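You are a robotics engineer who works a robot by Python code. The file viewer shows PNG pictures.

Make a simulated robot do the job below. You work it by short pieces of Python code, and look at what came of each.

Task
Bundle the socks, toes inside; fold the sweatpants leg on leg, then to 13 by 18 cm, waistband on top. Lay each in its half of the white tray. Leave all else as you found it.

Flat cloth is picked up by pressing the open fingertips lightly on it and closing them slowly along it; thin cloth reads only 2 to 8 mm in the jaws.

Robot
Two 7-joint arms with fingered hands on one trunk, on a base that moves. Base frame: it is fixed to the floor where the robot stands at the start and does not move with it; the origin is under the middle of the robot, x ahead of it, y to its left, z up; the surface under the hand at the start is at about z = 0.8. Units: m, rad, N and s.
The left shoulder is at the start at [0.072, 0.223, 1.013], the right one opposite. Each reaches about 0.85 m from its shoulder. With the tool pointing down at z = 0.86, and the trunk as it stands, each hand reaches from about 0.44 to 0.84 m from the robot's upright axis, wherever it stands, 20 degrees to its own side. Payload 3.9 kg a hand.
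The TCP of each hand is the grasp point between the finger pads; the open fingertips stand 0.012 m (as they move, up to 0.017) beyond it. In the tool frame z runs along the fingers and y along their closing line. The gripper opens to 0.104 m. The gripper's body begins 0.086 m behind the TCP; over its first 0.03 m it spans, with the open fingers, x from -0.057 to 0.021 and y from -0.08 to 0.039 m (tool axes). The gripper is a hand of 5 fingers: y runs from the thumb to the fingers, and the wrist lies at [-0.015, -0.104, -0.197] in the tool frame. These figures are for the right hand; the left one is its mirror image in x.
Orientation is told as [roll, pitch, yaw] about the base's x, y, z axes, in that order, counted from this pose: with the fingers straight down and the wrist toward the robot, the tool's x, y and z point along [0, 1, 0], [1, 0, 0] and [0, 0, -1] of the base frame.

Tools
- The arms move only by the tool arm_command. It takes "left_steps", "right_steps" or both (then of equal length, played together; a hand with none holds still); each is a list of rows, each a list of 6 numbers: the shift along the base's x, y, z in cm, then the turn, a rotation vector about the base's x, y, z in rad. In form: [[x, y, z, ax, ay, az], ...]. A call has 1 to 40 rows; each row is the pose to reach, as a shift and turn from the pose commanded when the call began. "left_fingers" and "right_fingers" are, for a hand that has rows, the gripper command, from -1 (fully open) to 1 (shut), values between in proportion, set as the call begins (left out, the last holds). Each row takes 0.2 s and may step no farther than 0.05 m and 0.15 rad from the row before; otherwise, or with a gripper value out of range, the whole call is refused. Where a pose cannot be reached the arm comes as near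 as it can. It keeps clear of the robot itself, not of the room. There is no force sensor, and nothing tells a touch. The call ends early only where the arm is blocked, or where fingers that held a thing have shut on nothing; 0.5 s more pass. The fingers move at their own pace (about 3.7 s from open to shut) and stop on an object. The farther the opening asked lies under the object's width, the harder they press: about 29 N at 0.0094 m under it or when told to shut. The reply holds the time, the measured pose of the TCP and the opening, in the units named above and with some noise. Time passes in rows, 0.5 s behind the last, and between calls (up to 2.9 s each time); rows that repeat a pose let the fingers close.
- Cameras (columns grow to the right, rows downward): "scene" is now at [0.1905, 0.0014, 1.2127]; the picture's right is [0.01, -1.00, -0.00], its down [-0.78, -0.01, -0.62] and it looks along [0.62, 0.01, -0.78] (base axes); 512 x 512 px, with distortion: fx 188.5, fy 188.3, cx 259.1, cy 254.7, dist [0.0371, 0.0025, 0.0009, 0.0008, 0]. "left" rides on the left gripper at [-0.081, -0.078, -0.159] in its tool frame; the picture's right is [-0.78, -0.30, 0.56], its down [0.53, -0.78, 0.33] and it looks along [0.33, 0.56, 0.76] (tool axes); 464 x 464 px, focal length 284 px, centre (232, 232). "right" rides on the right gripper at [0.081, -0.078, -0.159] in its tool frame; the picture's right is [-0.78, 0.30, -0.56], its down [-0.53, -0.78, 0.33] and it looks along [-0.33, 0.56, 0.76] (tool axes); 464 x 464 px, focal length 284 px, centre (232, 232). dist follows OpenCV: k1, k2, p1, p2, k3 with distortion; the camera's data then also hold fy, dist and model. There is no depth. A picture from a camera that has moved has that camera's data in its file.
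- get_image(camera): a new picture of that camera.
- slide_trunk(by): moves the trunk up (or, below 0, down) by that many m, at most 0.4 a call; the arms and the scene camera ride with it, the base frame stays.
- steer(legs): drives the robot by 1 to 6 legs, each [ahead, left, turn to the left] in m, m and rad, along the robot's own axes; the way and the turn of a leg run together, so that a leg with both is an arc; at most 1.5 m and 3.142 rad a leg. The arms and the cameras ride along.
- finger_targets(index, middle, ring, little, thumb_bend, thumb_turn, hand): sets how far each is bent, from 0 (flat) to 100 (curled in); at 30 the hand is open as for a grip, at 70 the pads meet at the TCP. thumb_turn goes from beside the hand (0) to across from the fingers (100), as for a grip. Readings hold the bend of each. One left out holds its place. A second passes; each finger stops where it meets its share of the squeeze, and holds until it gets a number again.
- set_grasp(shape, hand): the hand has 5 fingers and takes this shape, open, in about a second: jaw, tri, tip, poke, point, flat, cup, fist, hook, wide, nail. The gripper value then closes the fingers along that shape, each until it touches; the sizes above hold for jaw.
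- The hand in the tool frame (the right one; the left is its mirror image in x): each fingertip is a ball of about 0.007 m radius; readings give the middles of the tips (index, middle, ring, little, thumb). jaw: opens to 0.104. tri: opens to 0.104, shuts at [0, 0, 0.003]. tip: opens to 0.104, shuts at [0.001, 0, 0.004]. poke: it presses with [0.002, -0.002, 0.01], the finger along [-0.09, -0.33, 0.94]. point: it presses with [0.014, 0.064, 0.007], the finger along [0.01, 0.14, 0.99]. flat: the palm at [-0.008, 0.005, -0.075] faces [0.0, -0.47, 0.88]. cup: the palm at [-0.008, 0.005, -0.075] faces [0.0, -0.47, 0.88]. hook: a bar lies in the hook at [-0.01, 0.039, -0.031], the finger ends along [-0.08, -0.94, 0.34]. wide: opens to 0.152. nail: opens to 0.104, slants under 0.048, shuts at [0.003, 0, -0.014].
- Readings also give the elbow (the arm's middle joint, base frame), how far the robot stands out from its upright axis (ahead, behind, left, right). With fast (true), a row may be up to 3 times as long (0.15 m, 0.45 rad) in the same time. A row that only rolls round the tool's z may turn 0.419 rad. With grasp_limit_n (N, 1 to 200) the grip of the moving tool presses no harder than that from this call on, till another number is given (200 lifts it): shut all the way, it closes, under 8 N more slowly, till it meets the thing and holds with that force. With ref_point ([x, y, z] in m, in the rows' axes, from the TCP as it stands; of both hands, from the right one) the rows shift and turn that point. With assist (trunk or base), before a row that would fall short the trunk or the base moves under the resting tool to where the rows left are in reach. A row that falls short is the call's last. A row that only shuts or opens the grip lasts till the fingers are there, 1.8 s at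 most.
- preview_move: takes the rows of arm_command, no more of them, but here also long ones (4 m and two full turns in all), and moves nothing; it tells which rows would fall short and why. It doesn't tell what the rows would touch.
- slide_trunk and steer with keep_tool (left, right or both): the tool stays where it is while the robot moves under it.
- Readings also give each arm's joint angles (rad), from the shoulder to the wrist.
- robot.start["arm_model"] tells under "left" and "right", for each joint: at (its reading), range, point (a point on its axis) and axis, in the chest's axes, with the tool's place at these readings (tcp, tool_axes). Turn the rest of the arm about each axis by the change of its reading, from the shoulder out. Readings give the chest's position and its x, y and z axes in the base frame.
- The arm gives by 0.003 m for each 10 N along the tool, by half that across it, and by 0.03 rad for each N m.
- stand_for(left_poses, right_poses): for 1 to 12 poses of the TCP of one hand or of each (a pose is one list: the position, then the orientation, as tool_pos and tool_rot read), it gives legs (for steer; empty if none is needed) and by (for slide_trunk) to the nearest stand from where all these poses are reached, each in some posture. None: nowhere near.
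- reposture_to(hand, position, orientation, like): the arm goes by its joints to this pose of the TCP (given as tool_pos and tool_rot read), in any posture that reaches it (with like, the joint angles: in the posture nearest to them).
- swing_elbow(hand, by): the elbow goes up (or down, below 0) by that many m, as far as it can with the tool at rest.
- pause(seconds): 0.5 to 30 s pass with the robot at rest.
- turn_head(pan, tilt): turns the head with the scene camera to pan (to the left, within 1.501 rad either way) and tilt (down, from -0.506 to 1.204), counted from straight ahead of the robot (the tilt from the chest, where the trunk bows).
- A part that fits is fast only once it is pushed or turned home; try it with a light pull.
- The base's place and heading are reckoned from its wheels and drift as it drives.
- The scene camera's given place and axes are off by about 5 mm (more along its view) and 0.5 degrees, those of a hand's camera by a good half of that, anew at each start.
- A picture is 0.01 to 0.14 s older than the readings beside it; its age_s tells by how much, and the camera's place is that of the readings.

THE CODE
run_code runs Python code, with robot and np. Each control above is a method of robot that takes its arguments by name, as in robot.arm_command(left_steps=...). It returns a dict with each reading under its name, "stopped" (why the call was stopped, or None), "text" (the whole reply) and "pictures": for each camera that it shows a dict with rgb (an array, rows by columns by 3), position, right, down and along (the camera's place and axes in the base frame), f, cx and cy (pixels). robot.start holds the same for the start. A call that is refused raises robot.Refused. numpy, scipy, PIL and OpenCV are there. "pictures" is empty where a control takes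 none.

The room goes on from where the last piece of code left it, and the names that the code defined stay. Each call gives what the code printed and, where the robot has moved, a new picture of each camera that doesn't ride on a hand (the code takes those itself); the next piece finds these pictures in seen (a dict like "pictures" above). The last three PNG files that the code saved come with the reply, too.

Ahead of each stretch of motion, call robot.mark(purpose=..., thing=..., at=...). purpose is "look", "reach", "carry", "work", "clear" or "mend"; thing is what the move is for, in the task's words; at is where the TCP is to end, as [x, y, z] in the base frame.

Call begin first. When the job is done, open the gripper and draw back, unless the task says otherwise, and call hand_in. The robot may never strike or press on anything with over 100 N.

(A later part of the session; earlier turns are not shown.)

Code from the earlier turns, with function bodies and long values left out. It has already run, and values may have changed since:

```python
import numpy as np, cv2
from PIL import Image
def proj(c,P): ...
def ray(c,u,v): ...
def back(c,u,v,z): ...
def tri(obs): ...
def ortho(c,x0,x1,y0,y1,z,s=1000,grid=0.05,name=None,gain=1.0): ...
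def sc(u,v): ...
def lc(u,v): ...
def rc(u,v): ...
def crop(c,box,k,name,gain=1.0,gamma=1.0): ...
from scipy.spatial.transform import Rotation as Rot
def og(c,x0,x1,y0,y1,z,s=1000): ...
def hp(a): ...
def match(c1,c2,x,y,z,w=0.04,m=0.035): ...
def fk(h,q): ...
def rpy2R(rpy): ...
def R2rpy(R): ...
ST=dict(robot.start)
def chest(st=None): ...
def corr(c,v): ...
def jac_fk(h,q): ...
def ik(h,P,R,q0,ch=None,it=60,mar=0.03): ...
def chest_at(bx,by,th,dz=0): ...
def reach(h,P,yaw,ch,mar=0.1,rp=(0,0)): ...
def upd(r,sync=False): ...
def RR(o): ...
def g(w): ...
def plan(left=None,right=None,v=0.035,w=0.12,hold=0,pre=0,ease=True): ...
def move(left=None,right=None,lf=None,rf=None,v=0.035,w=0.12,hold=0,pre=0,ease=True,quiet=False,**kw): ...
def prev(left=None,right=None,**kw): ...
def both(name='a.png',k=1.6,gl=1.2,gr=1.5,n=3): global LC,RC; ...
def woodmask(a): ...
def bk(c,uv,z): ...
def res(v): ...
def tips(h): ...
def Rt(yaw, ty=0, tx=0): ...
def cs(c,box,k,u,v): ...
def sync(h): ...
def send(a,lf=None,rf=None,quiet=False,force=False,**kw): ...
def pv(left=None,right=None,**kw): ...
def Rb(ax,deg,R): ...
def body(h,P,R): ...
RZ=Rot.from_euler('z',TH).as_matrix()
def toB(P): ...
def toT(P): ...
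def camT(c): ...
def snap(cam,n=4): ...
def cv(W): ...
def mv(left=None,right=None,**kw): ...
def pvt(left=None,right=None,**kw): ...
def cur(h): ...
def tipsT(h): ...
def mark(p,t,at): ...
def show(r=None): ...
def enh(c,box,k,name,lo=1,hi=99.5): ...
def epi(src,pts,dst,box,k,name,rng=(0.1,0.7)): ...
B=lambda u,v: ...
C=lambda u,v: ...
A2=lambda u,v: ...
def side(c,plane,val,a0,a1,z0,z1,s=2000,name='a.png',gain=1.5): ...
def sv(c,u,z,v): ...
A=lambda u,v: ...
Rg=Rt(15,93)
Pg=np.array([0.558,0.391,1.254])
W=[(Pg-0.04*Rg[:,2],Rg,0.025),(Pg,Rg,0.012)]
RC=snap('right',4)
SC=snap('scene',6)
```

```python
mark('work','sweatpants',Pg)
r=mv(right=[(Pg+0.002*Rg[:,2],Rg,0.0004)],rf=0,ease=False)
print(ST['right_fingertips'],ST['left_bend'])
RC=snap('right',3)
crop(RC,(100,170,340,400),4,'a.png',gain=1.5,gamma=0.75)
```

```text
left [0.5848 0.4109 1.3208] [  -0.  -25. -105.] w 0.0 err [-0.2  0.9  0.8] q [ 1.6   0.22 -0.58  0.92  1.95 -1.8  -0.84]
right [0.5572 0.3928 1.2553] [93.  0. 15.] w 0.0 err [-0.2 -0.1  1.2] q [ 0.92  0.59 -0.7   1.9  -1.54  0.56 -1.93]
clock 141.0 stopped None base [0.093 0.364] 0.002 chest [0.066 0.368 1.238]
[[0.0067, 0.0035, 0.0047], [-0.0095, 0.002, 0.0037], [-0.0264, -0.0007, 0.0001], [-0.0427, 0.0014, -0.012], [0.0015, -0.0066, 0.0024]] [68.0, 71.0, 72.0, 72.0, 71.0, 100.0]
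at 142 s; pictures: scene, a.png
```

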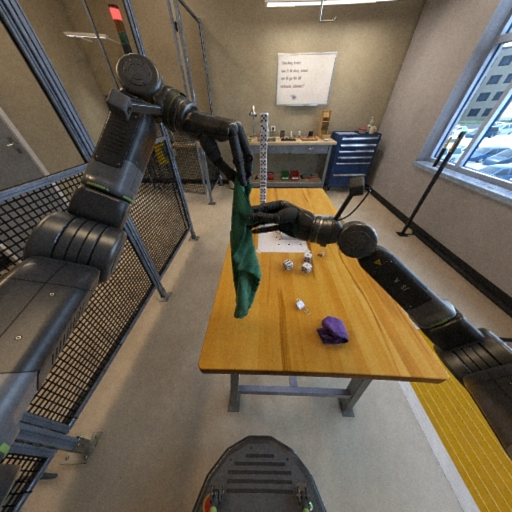

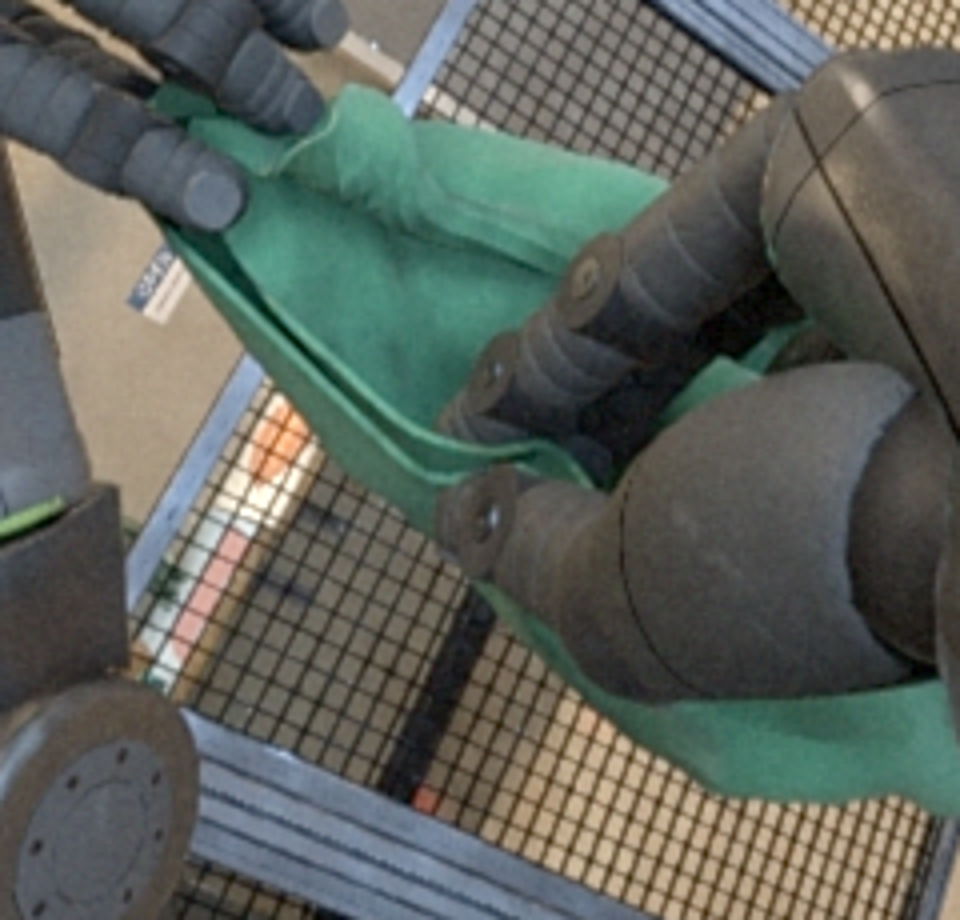

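```python
from scipy.spatial.transform import Slerp
def slerp(Ra,Rb_,t): return Slerp([0,1],Rot.from_matrix([Ra,Rb_]))(t).as_matrix()
Pl,Rl=cur('left'); Pr,Rr=cur('right')
Rl2=Rt(-15,-52); Rr2=Rt(15,38)
d0=Pl-Pr; L0_=np.linalg.norm(d0); c0=(Pl+Pr)/2; c1=np.array([0.58,0.405,1.30])
Lw=[];Rw=[]
for t in (0.33,0.66,1):
    d=(1-t)*d0/L0_+t*np.array([0,1,0]); d=d/np.linalg.norm(d)*(L0_+0.002*t); c=c0+(c1-c0)*t
    Lw.append((c+d/2,slerp(Rl,Rl2,t))); Rw.append((c-d/2,slerp(Rr,Rr2,t)))
print(body('left',*Lw[-1])); print(body('right',*Rw[-1]))
pvt(Lw,Rw)
mark('work','sweatpants',Rw[-1][0])
r=mv(Lw,Rw)
SC=snap('scene',6); both(gl=1.3,gr=1.3)
enh(SC,(200,160,300,330),6,'b.png',lo=0.5)
```

```text
{'wrist': [0.522, 0.628, 1.409], 'cam': [0.524, 0.536, 1.462], 'knI': [0.634, 0.47, 1.362], 'knL': [0.642, 0.52, 1.297], 'pipI': [0.633, 0.446, 1.336], 'pipL': [0.64, 0.492, 1.284], 'thb': [0.529, 0.515, 1.357], 'ring': [0.589, 0.458, 1.278], 'little': [0.594, 0.476, 1.274]}
{'wrist': [0.514, 0.212, 1.446], 'cam': [0.513, 0.314, 1.475], 'knI': [0.63, 0.356, 1.37], 'knL': [0.642, 0.292, 1.319], 'pipI': [0.63, 0.373, 1.339], 'pipL': [0.64, 0.316, 1.3], 'thb': [0.525, 0.31, 1.369], 'ring': [0.591, 0.347, 1.283], 'little': [0.596, 0.329, 1.283]}
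15 rows: every row is in reach
left [0.5792 0.4425 1.3017] [-52.  -0. -15.] w 0.0 err [-0.8 -0.2  1.7] q [ 1.38  0.66 -0.68  1.68  1.62 -1.29  1.  ]
right [0.5795 0.3681 1.3013] [38.  0. 15.] w 0.0 err [-0.5  0.8  1.3] q [ 1.63  0.52 -0.94  1.63 -1.64  1.34 -2.05]
clock 145.7 stopped None base [0.093 0.364] 0.002 chest [0.066 0.369 1.238]
at 149 s; pictures: scene, a.png, b.png
```

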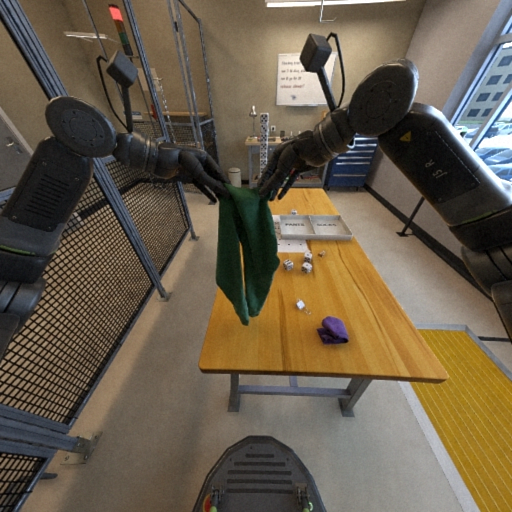

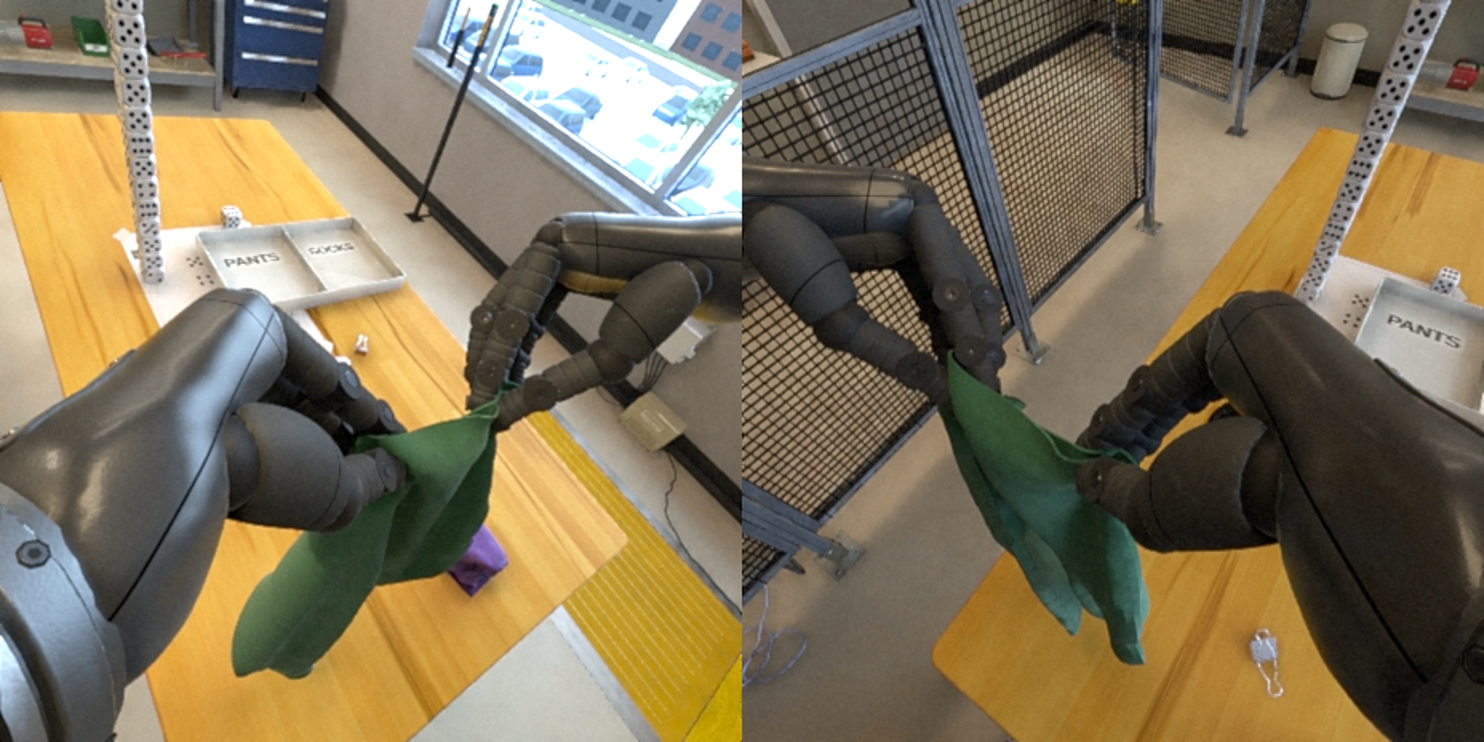

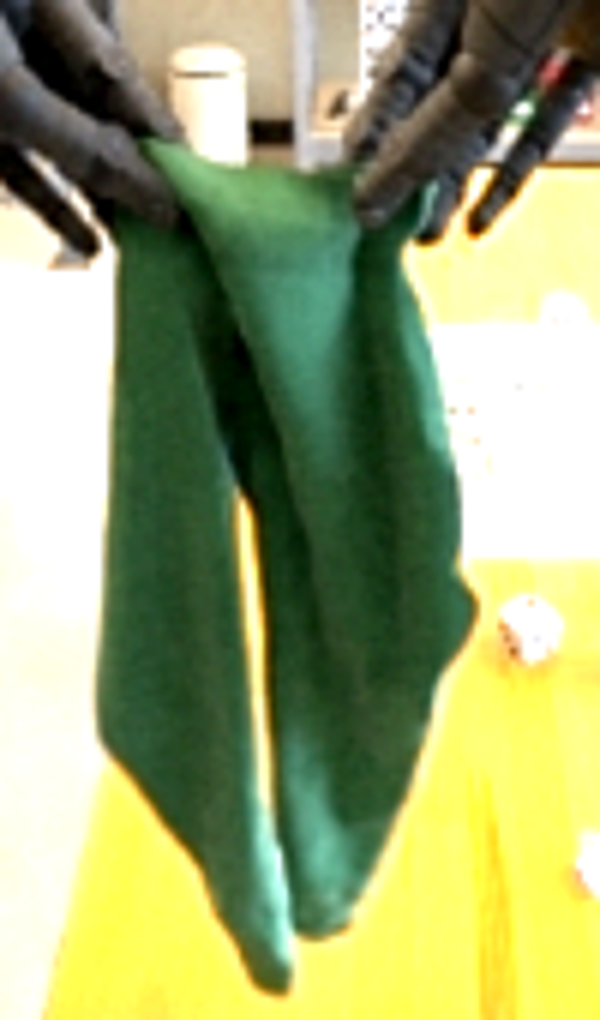

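```python
Pl,Rl=cur('left'); Pr,Rr=cur('right')
Lw=[(Pl+[0,0.002,0],Rl,0.0005),(Pl-0.05*Rl[:,2]+[0,0.02,-0.01],Rl,0.018),([0.575,0.53,1.25],Rt(-10,-78),0.025)]
Rw=[(Pr+[0,0,0.002],Rr),(Pr+[0,0.005,0.025],Rt(12,32)),([0.58,0.385,1.35],Rt(8,28))]
mark('mend','waistband of the sweatpants',Lw[-1][0])
r=mv(Lw,Rw,lf=0.034)
SC=snap('scene',8); LC=snap('left',3); RC=snap('right',3); SC=snap('scene',6); both(gl=1.3,gr=1.3,n=5)
enh(SC,(200,140,300,330),5.5,'b.png',lo=0.5)
side(LC,'v',0.41,0.45,0.72,1.05,1.40,s=3000,name='c.png',gain=1.9)
```

```text
left [0.5744 0.531  1.2509] [-78.   0. -10.] w 0.0353 err [-0.6  1.   0.9] q [ 0.84  0.89 -0.38  1.78  1.92 -0.96  0.85]
right [0.5792 0.3853 1.3513] [28.  0.  8.] w 0.0 err [-0.8  0.3  1.3] q [ 1.85  0.38 -1.03  1.49 -1.71  1.52 -1.96]
clock 153.1 stopped None base [0.093 0.364] 0.002 chest [0.066 0.37  1.239]
at 157 s; pictures: scene, a.png, b.png, c.png
```

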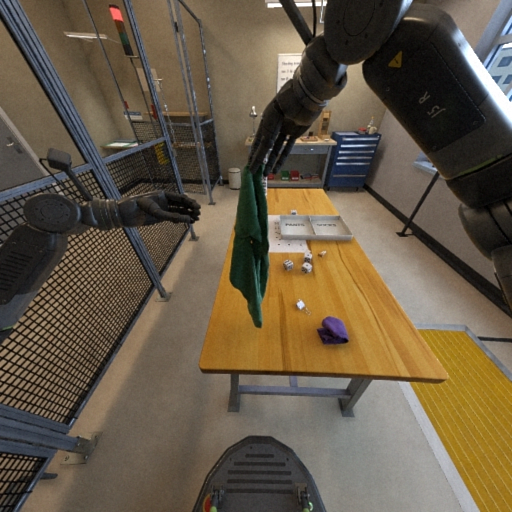

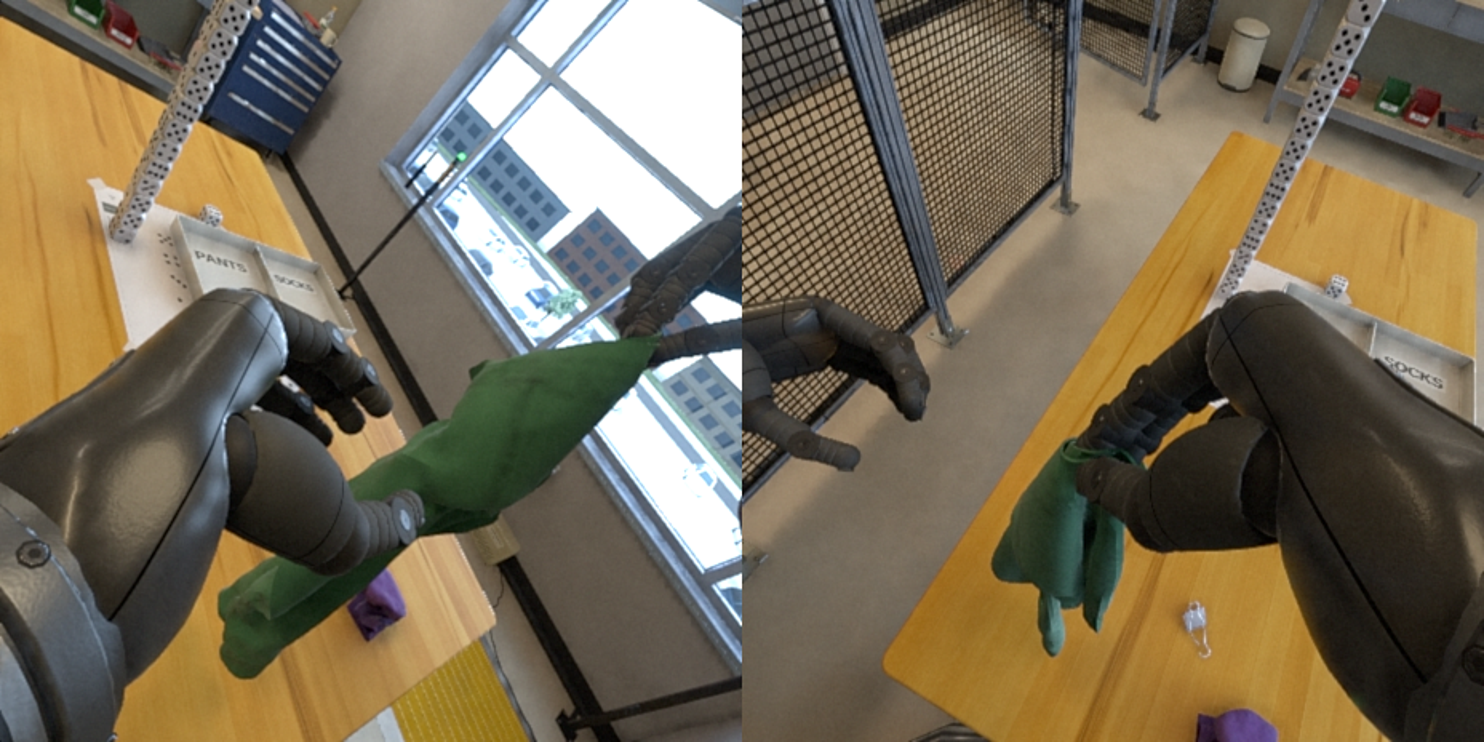

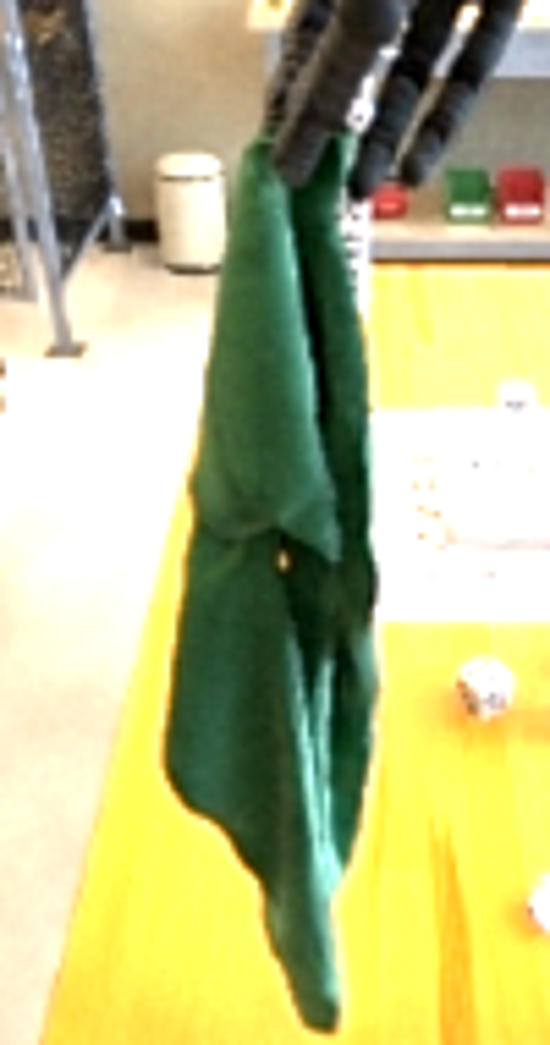

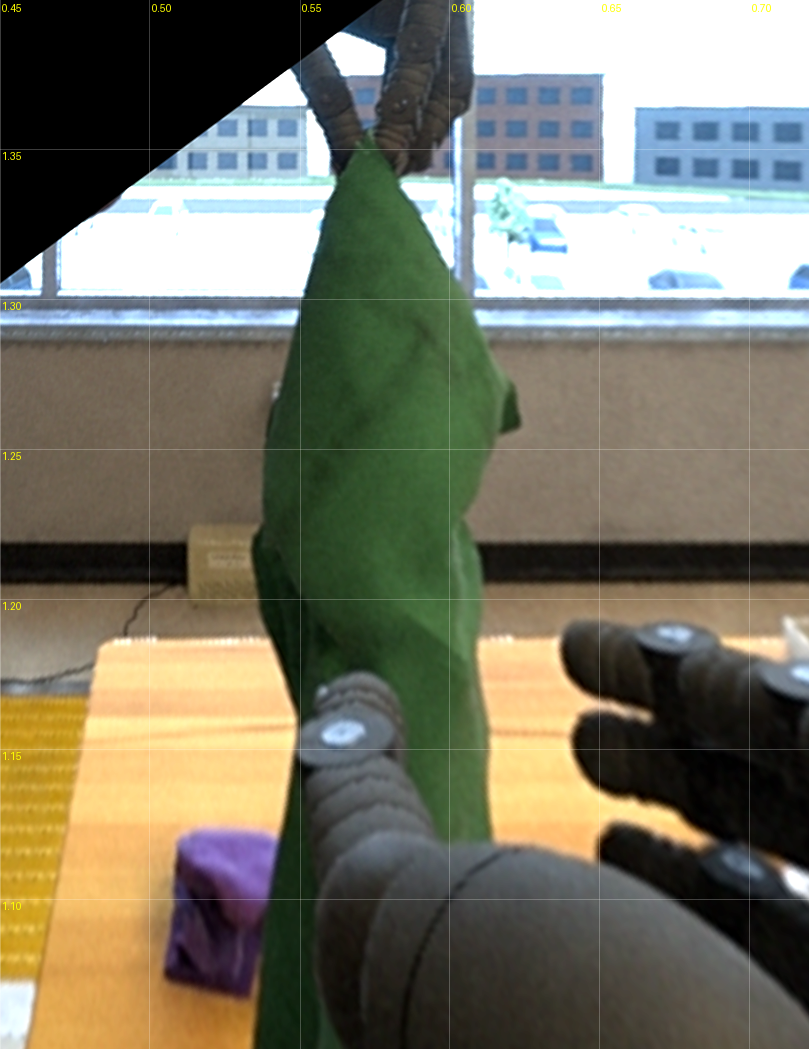

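```python
Pr,Rr=cur('right')
for y in (55,70,85):
  for ty in (28,10):
    print(y,ty,end=' '); pvt(right=[(Pr,Rt(y,ty))])
```

```text
55 28 8 rows: every row is in reach
55 10 9 rows: every row is in reach
70 28 11 rows: right hand would fall short: row 9, 10, 11 (row 9: joint 7 at its end (1 is at the shoulder); short by 0.0 m and 0.07 rad; another posture of the arm reaches the last pose; with assist the robot looks for a place from which the rows are in reach)
70 10 11 rows: right hand would fall short: row 9, 10, 11 (row 9: joint 7 at its end (1 is at the shoulder); short by 0.001 m and 0.105 rad; another posture of the arm reaches the last pose; with assist the robot looks for a place from which the rows are in reach)
85 28 13 rows: right hand would fall short: row 9, 10, 11, 12, 13 (row 9: joint 7 at its end (1 is at the shoulder); short by 0.001 m and 0.105 rad; no clear posture reaches the last pose from here; it does with the base 0.1 m ahead and 0.0 to the left; it does with the tool turned by [0.436, -0.175, -0.244] rad about the base axes; with assist the robot looks for a place from which the rows are in reach)
85 10 13 rows: right hand would fall short: row 9, 10, 11, 12, 13 (row 9: joint 7 at its end (1 is at the shoulder); short by 0.001 m and 0.122 rad; another posture of the arm reaches the last pose; with assist the robot looks for a place from which the rows are in reach)
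at 157 s; pictures: scene
```

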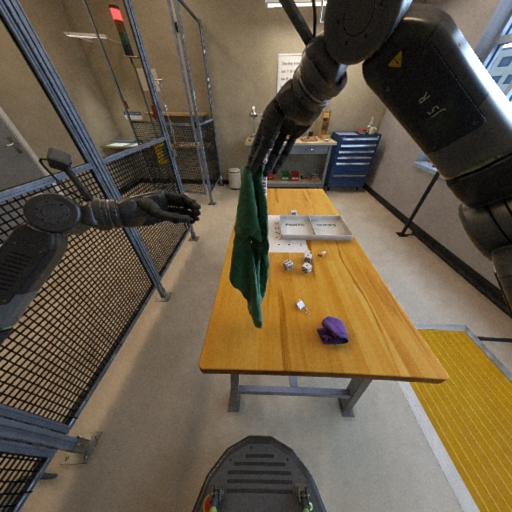

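```python
Lw=[([0.61,0.515,1.275],Rt(-42,-85))]; Rw=[([0.535,0.385,1.35],Rt(56,28))]
mark('reach','waistband of the sweatpants',Lw[0][0])
r=mv(Lw,Rw,w=0.085)
SC=snap('scene',8); LC=snap('left',3); RC=snap('right',3); SC=snap('scene',6); both(gl=1.3,gr=1.3,n=5)
enh(SC,(200,140,300,330),5.5,'b.png',lo=0.5)
enh(LC,(240,170,440,370),5,'c.png',lo=0.5)
```

```text
left [0.6085 0.5158 1.2764] [-85.   0. -42.] w 0.0353 err [-1.5  0.8  1.4] q [ 1.22  0.48 -0.46  0.97  2.2  -1.62  0.43]
right [0.5341 0.3854 1.3517] [28.  0. 56.] w 0.0 err [-0.9  0.4  1.7] q [ 1.76  0.27 -0.85  1.2  -1.29  1.65 -2.83]
clock 159.5 stopped None base [0.093 0.364] 0.002 chest [0.067 0.37  1.239]
at 164 s; pictures: scene, a.png, b.png, c.png
```

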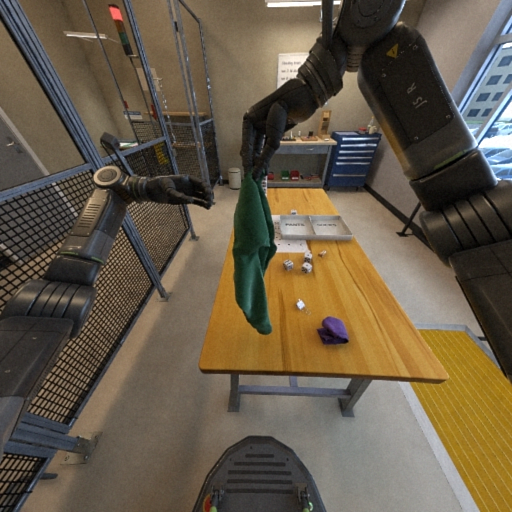

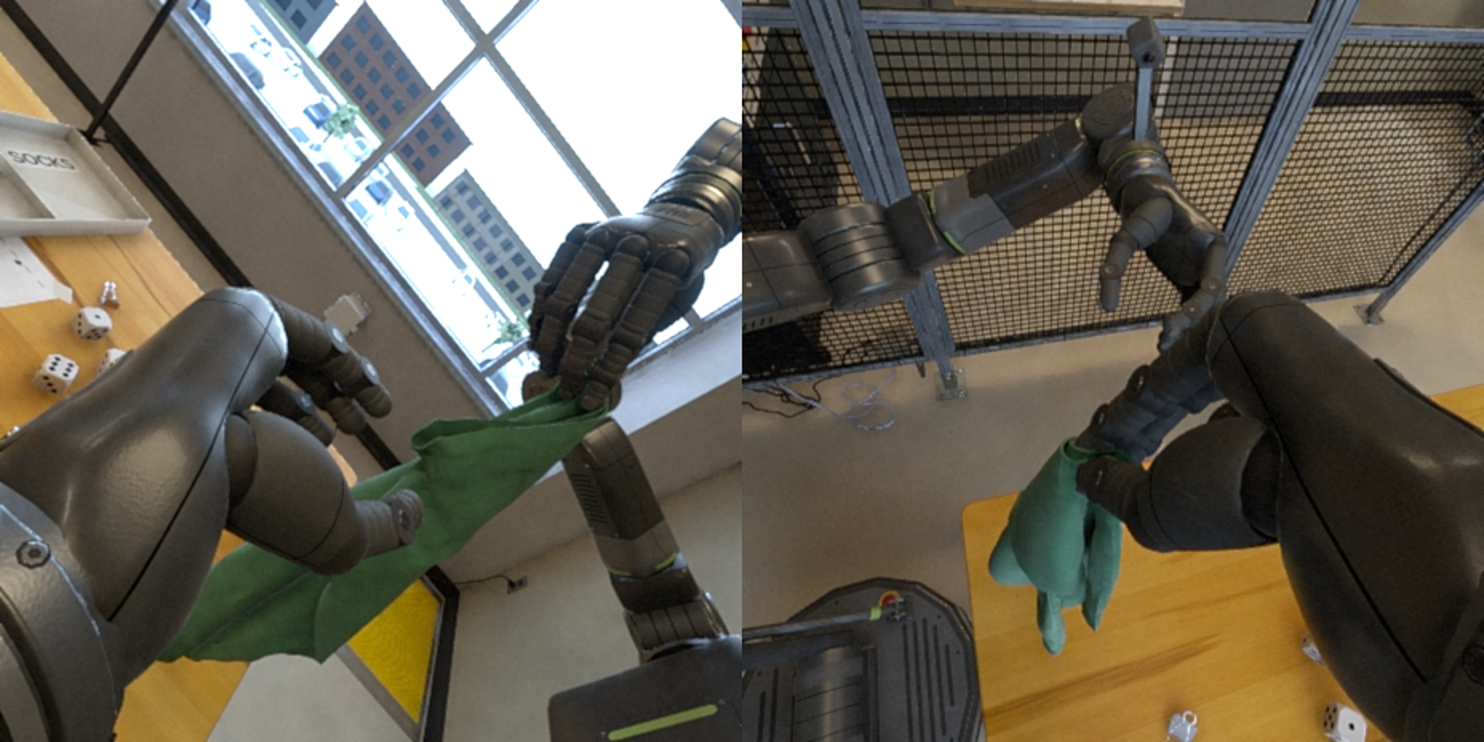

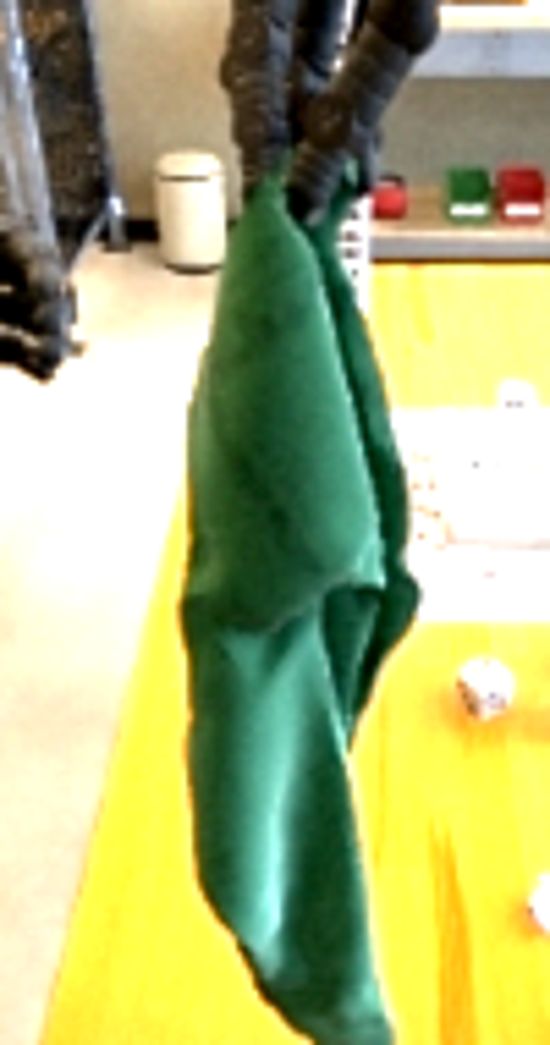

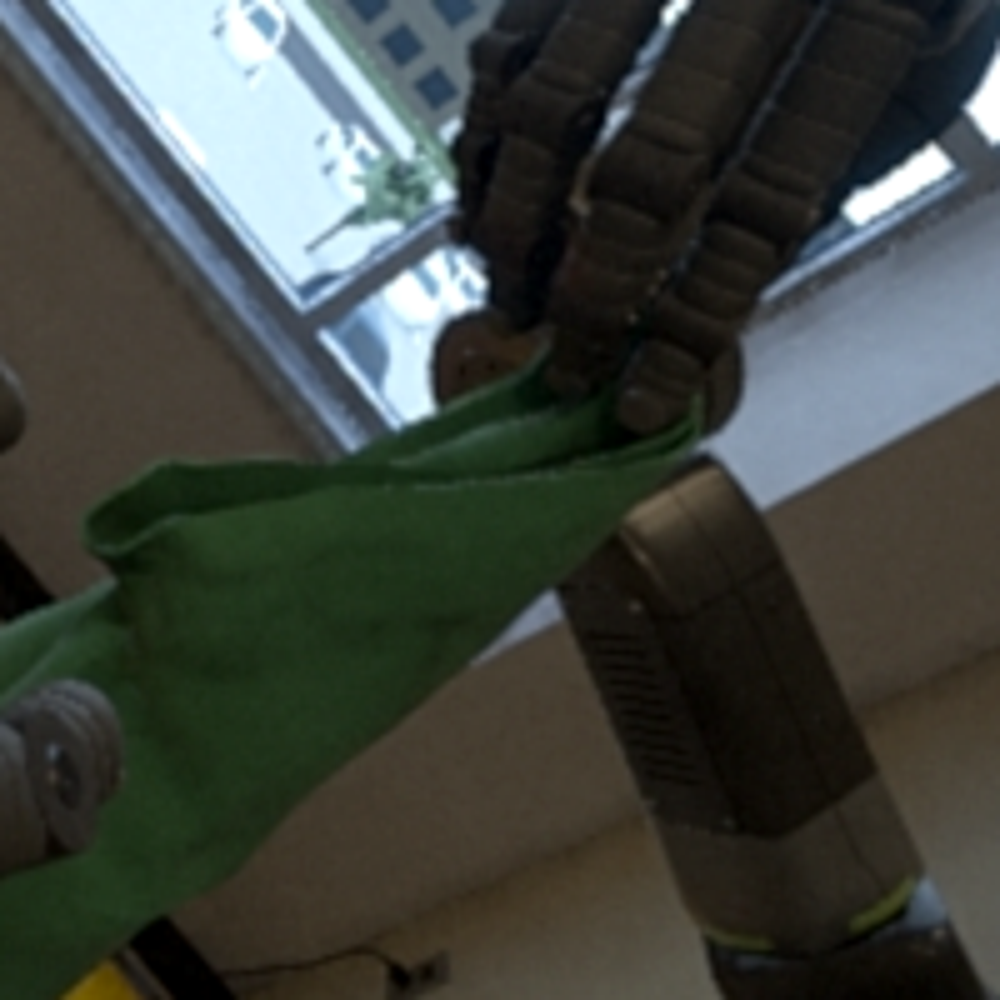

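```python
def handcam(h,P,R,like):
    # camera for a hand pose, from the mount seen in 'like' (a snap taken now)
    P0=toT(ST[h+'_tool_pos']); R0_=RZ.T@rpy2R(ST[h+'_tool_rot']); c=dict(like); Mx=R@R0_.T
    c['position']=np.array(P)+Mx@(like['position']-P0)
    for k in('right','down','along'): c[k]=Mx@like[k]
    return c
def moved(c,P0,P1,Mx):
    c=dict(c); c['position']=np.array(P1)+Mx@(c['position']-np.array(P0))
    for k in('right','down','along'): c[k]=Mx@c[k]
    return c
Lprev=handcam('left',[0.5744,0.531,1.2509],Rt(-10,-78),LC)
Lprev=moved(Lprev,[0.5792,0.3853,1.3513],[0.5341,0.3854,1.3517],Rot.from_euler('z',48,degrees=True).as_matrix())
C=lambda u,v: cs(LC,(240,170),5,u,v)
print('end',tri([C(84,535),(Lprev,470/1.6,374/1.6)]))
print('end2',tri([C(160,462),(Lprev,486/1.6,360/1.6)]))
print('lower',tri([C(120,590),(Lprev,472/1.6,382/1.6)]))
print('lower2',tri([C(130,625),(Lprev,452/1.6,416/1.6)]))
LC=snap('left',10)
crop(LC,(235,235,335,320),10,'a.png',gain=2.6,gamma=0.8)
print(LC['position'])
```

```text
end (array([0.57668216, 0.41957903, 1.24431918]), [array([ 0.1, -0.1]), array([-0.1,  0. ])])
end2 (array([0.57935151, 0.41808964, 1.26333798]), [array([-2.4,  2.6]), array([ 2.9, -1.1])])
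lower (array([0.56315976, 0.41984218, 1.24454409]), [array([ 1.1, -1.3]), array([-1.5,  0.5])])
lower2 (array([0.54940319, 0.41111688, 1.227961  ]), [array([-3.5,  4.7]), array([ 5.4, -1.5])])
[0.65089904 0.68389321 1.36904749]
at 164 s; pictures: a.png
```

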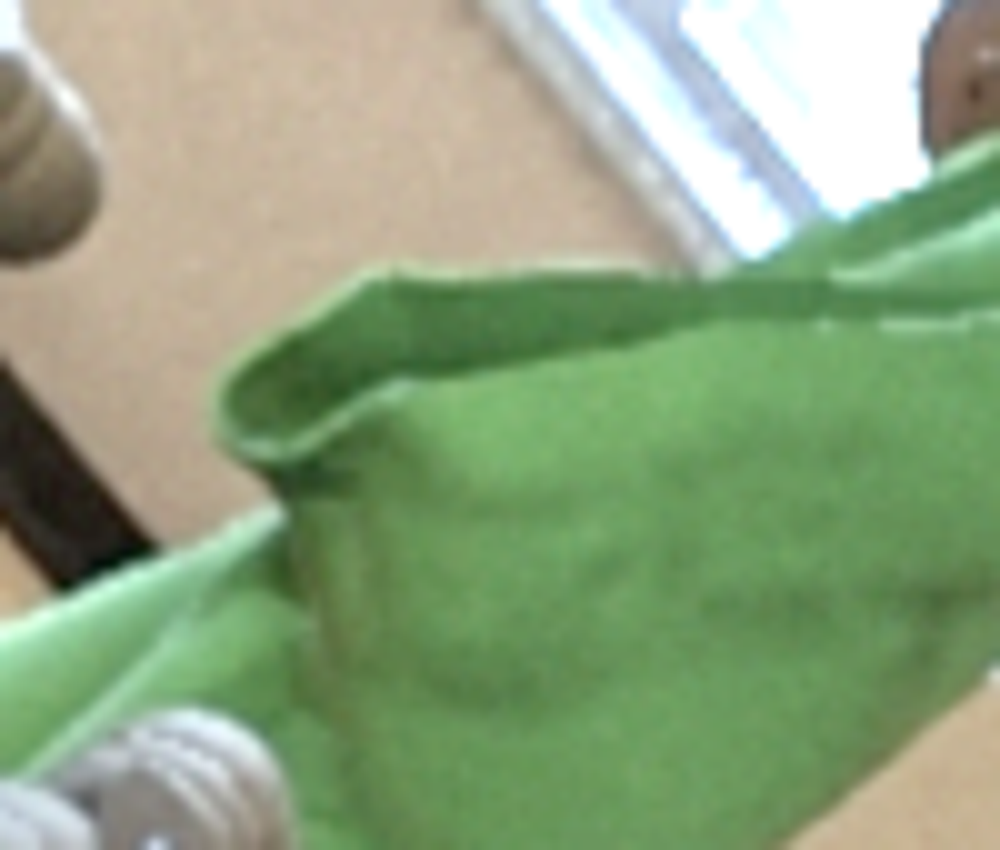

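```python
Rg=Rt(-55,-88); Pg=np.array([0.563,0.415,1.26])
W=[(Pg-0.04*Rg[:,2],Rg,0.02),(Pg,Rg,0.012)]
pvt(W)
mark('reach','waistband of the sweatpants',Pg)
r=mv(W,lf=0.03)
print(tipsT('left'))
LC=snap('left',4); RC=snap('right',3)
crop(LC,(130,170,370,400),4,'a.png',gain=1.8,gamma=0.75)
crop(RC,(110,170,350,400),4,'b.png',gain=1.5,gamma=0.75)
```

```text
9 rows: every row is in reach
left [0.562  0.4147 1.2611] [-88.   0. -55.] w 0.0307 err [-1.  -0.3  1.1] q [ 1.16  0.32 -0.53  1.1   2.24 -1.58  0.47]
right [0.5344 0.3848 1.3516] [28.  0. 56.] w 0.0 err [-0.6 -0.2  1.6] q [ 1.76  0.27 -0.85  1.19 -1.29  1.65 -2.83]
clock 166.0 stopped None base [0.093 0.364] 0.002 chest [0.067 0.369 1.238]
[[0.571 0.394 1.267]
 [0.572 0.395 1.25 ]
 [0.576 0.396 1.233]
 [0.587 0.402 1.219]
 [0.547 0.432 1.261]]
at 166 s; pictures: scene, a.png, b.png
```

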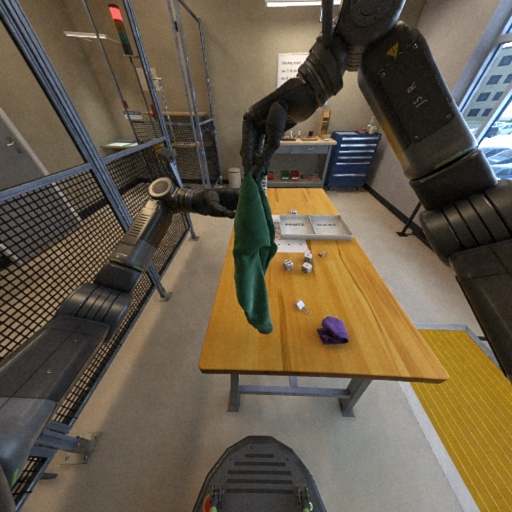

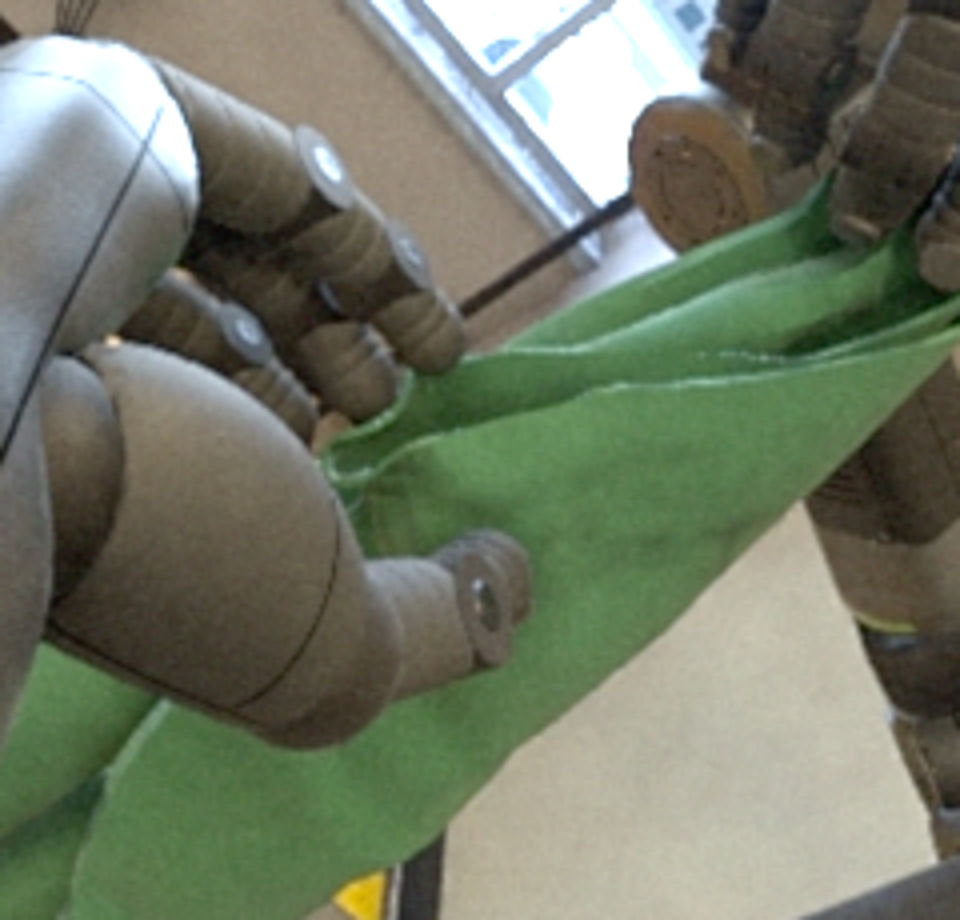

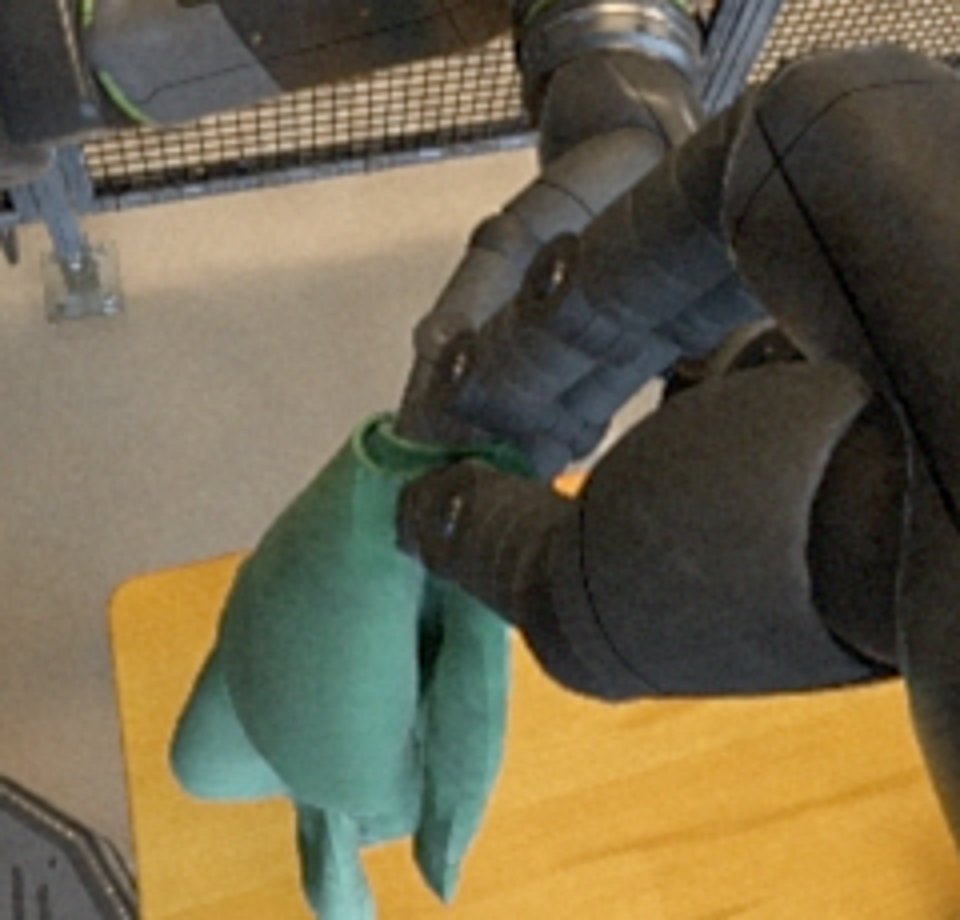

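```python
mark('work','sweatpants',[0.55,0.46,1.3])
P2=Pg+0.007*Rg[:,1]; P3=P2+0.005*Rg[:,2]-0.002*Rg[:,1]
r=send(plan(cv([(P2,Rg,0.004),(P3,Rg,0.0011)]),ease=False),lf=0)
print(ST['left_fingertips'])
LC=snap('left',4)
crop(LC,(130,170,370,400),4,'a.png',gain=1.8,gamma=0.75)
print(np.linalg.norm(cur('left')[0]-cur('right')[0]))
```

```text
left [0.5613 0.4085 1.2608] [-88.   0. -55.] w 0.0 err [-0.5  0.5  1. ] q [ 1.15  0.31 -0.53  1.11  2.24 -1.56  0.47]
right [0.5345 0.3847 1.3516] [28.  0. 56.] w 0.0 err [-0.5 -0.3  1.6] q [ 1.76  0.27 -0.85  1.19 -1.29  1.65 -2.83]
clock 168.1 stopped None base [0.093 0.364] 0.002 chest [0.067 0.369 1.238]
[[-0.008, 0.0046, 0.0044], [0.011, 0.0013, 0.0046], [0.0285, 0.0002, 0.0012], [0.0424, 0.0006, -0.0116], [0.0004, -0.0078, 0.0038]]
0.09684520339696769
at 170 s; pictures: scene, a.png
```

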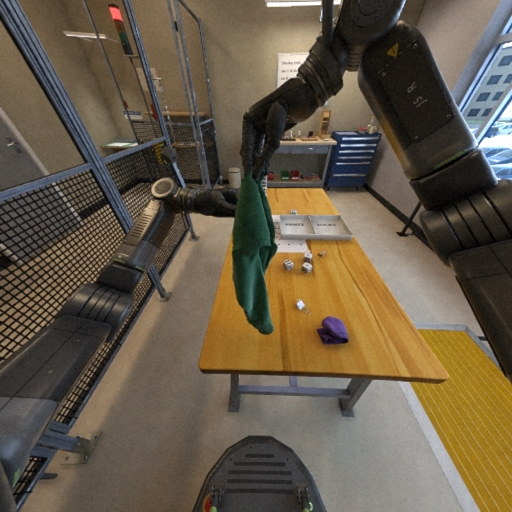

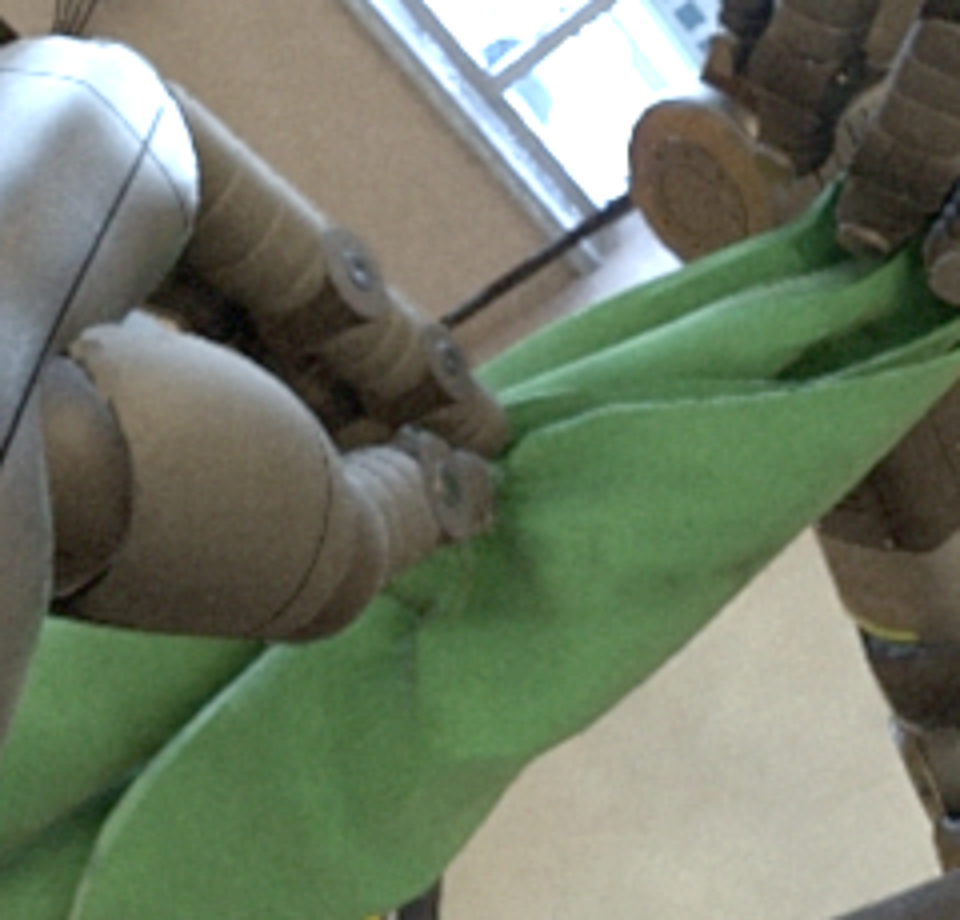

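```python
Pl,Rl=cur('left'); Pr,Rr=cur('right')
Rl2=Rt(-8,-34); Rr2=Rt(8,34)
d0=Pl-Pr; L0_=np.linalg.norm(d0); c0=(Pl+Pr)/2; c1=np.array([0.53,0.41,1.31])
Lw=[];Rw=[]
for t in (0.33,0.66,1):
    d=(1-t)*d0/L0_+t*np.array([0,1,0]); d=d/np.linalg.norm(d)*(L0_+0.006*t); c=c0+(c1-c0)*t
    Lw.append((c+d/2,slerp(Rl,Rl2,t))); Rw.append((c-d/2,slerp(Rr,Rr2,t)))
mark('work','sweatpants',Rw[-1][0])
r=mv(Lw,Rw,w=0.1)
SC=snap('scene',6); both(gl=1.3,gr=1.3); SC=snap('scene',6)
enh(SC,(195,160,305,340),5.5,'b.png',lo=0.5)
```

```text
left [0.5295 0.461  1.3112] [-34.  -0.  -8.] w 0.0 err [-0.5 -0.5  1.2] q [ 1.59  0.72 -0.78  1.87  1.51 -1.54  1.19]
right [0.5293 0.3589 1.3116] [34.  0.  8.] w 0.0 err [-0.7  0.3  1.6] q [ 1.71  0.57 -0.96  1.84 -1.7   1.46 -1.79]
clock 174.9 stopped None base [0.093 0.364] 0.002 chest [0.066 0.369 1.239]
at 184 s; pictures: scene, a.png, b.png
```

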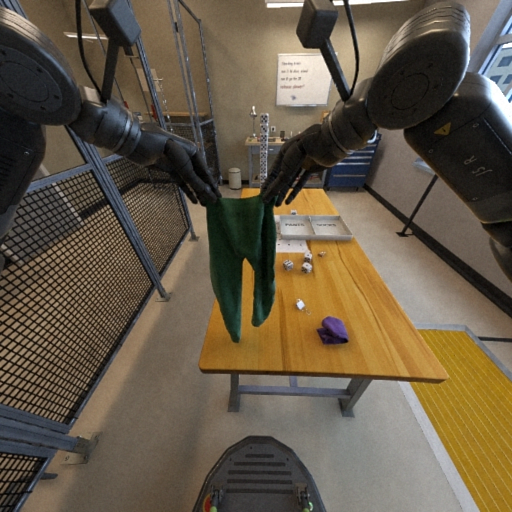

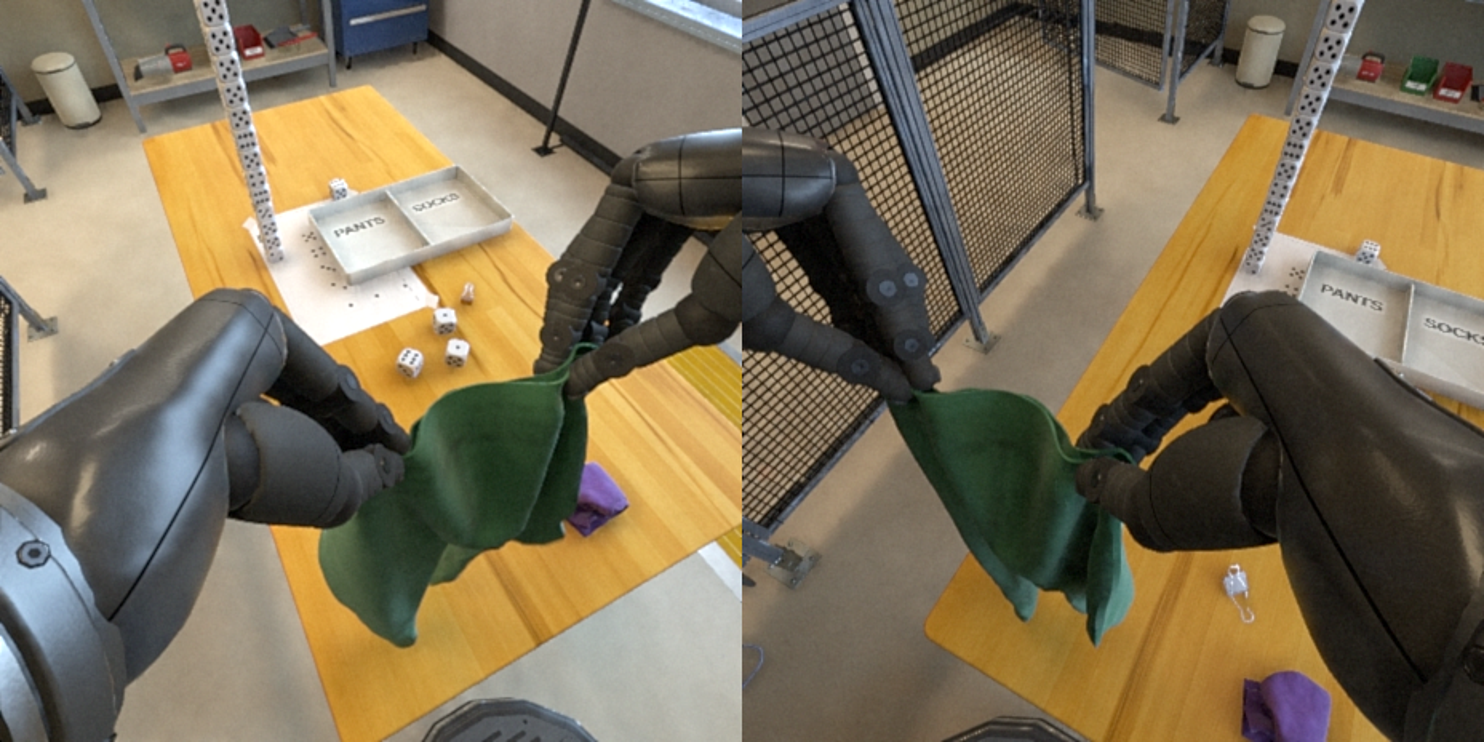

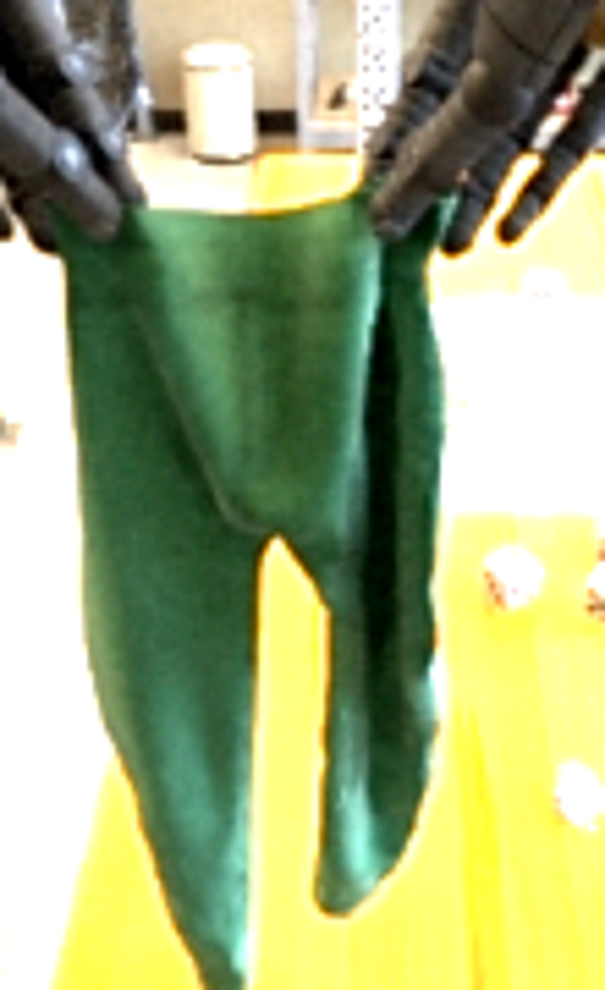

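```python
r=mv([([0.53,0.467,1.31],Rt(-4,-34))],[([0.53,0.353,1.31],Rt(2,34))],v=0.003)
SC=snap('scene',6); both(gl=1.3,gr=1.3); SC=snap('scene',10); LC=snap('left',8); RC=snap('right',8)
enh(SC,(195,180,305,350),6,'b.png',lo=0.5)
a=enh(LC,(180,210,400,430),3.4,'c.png',lo=0.5); b=enh(RC,(70,210,290,430),3.4,'c.png',lo=0.5)
Image.fromarray(np.hstack([np.array(a),np.array(b)])).save('a.png')
side(SC,'u',0.53,0.25,0.57,0.75,1.36,s=1700,name='c.png',gain=1.9)
```

```text
left [0.5296 0.4676 1.3117] [-34.   0.  -4.] w 0.0 err [-0.4  0.6  1.7] q [ 1.6   0.74 -0.79  1.9   1.48 -1.55  1.26]
right [0.5291 0.3533 1.3116] [34.  0.  2.] w 0.0 err [-0.9  0.3  1.6] q [ 1.74  0.58 -0.98  1.88 -1.74  1.49 -1.67]
clock 189.7 stopped None base [0.093 0.364] 0.002 chest [0.066 0.369 1.239]
at 198 s; pictures: scene, b.png, a.png, c.png
```

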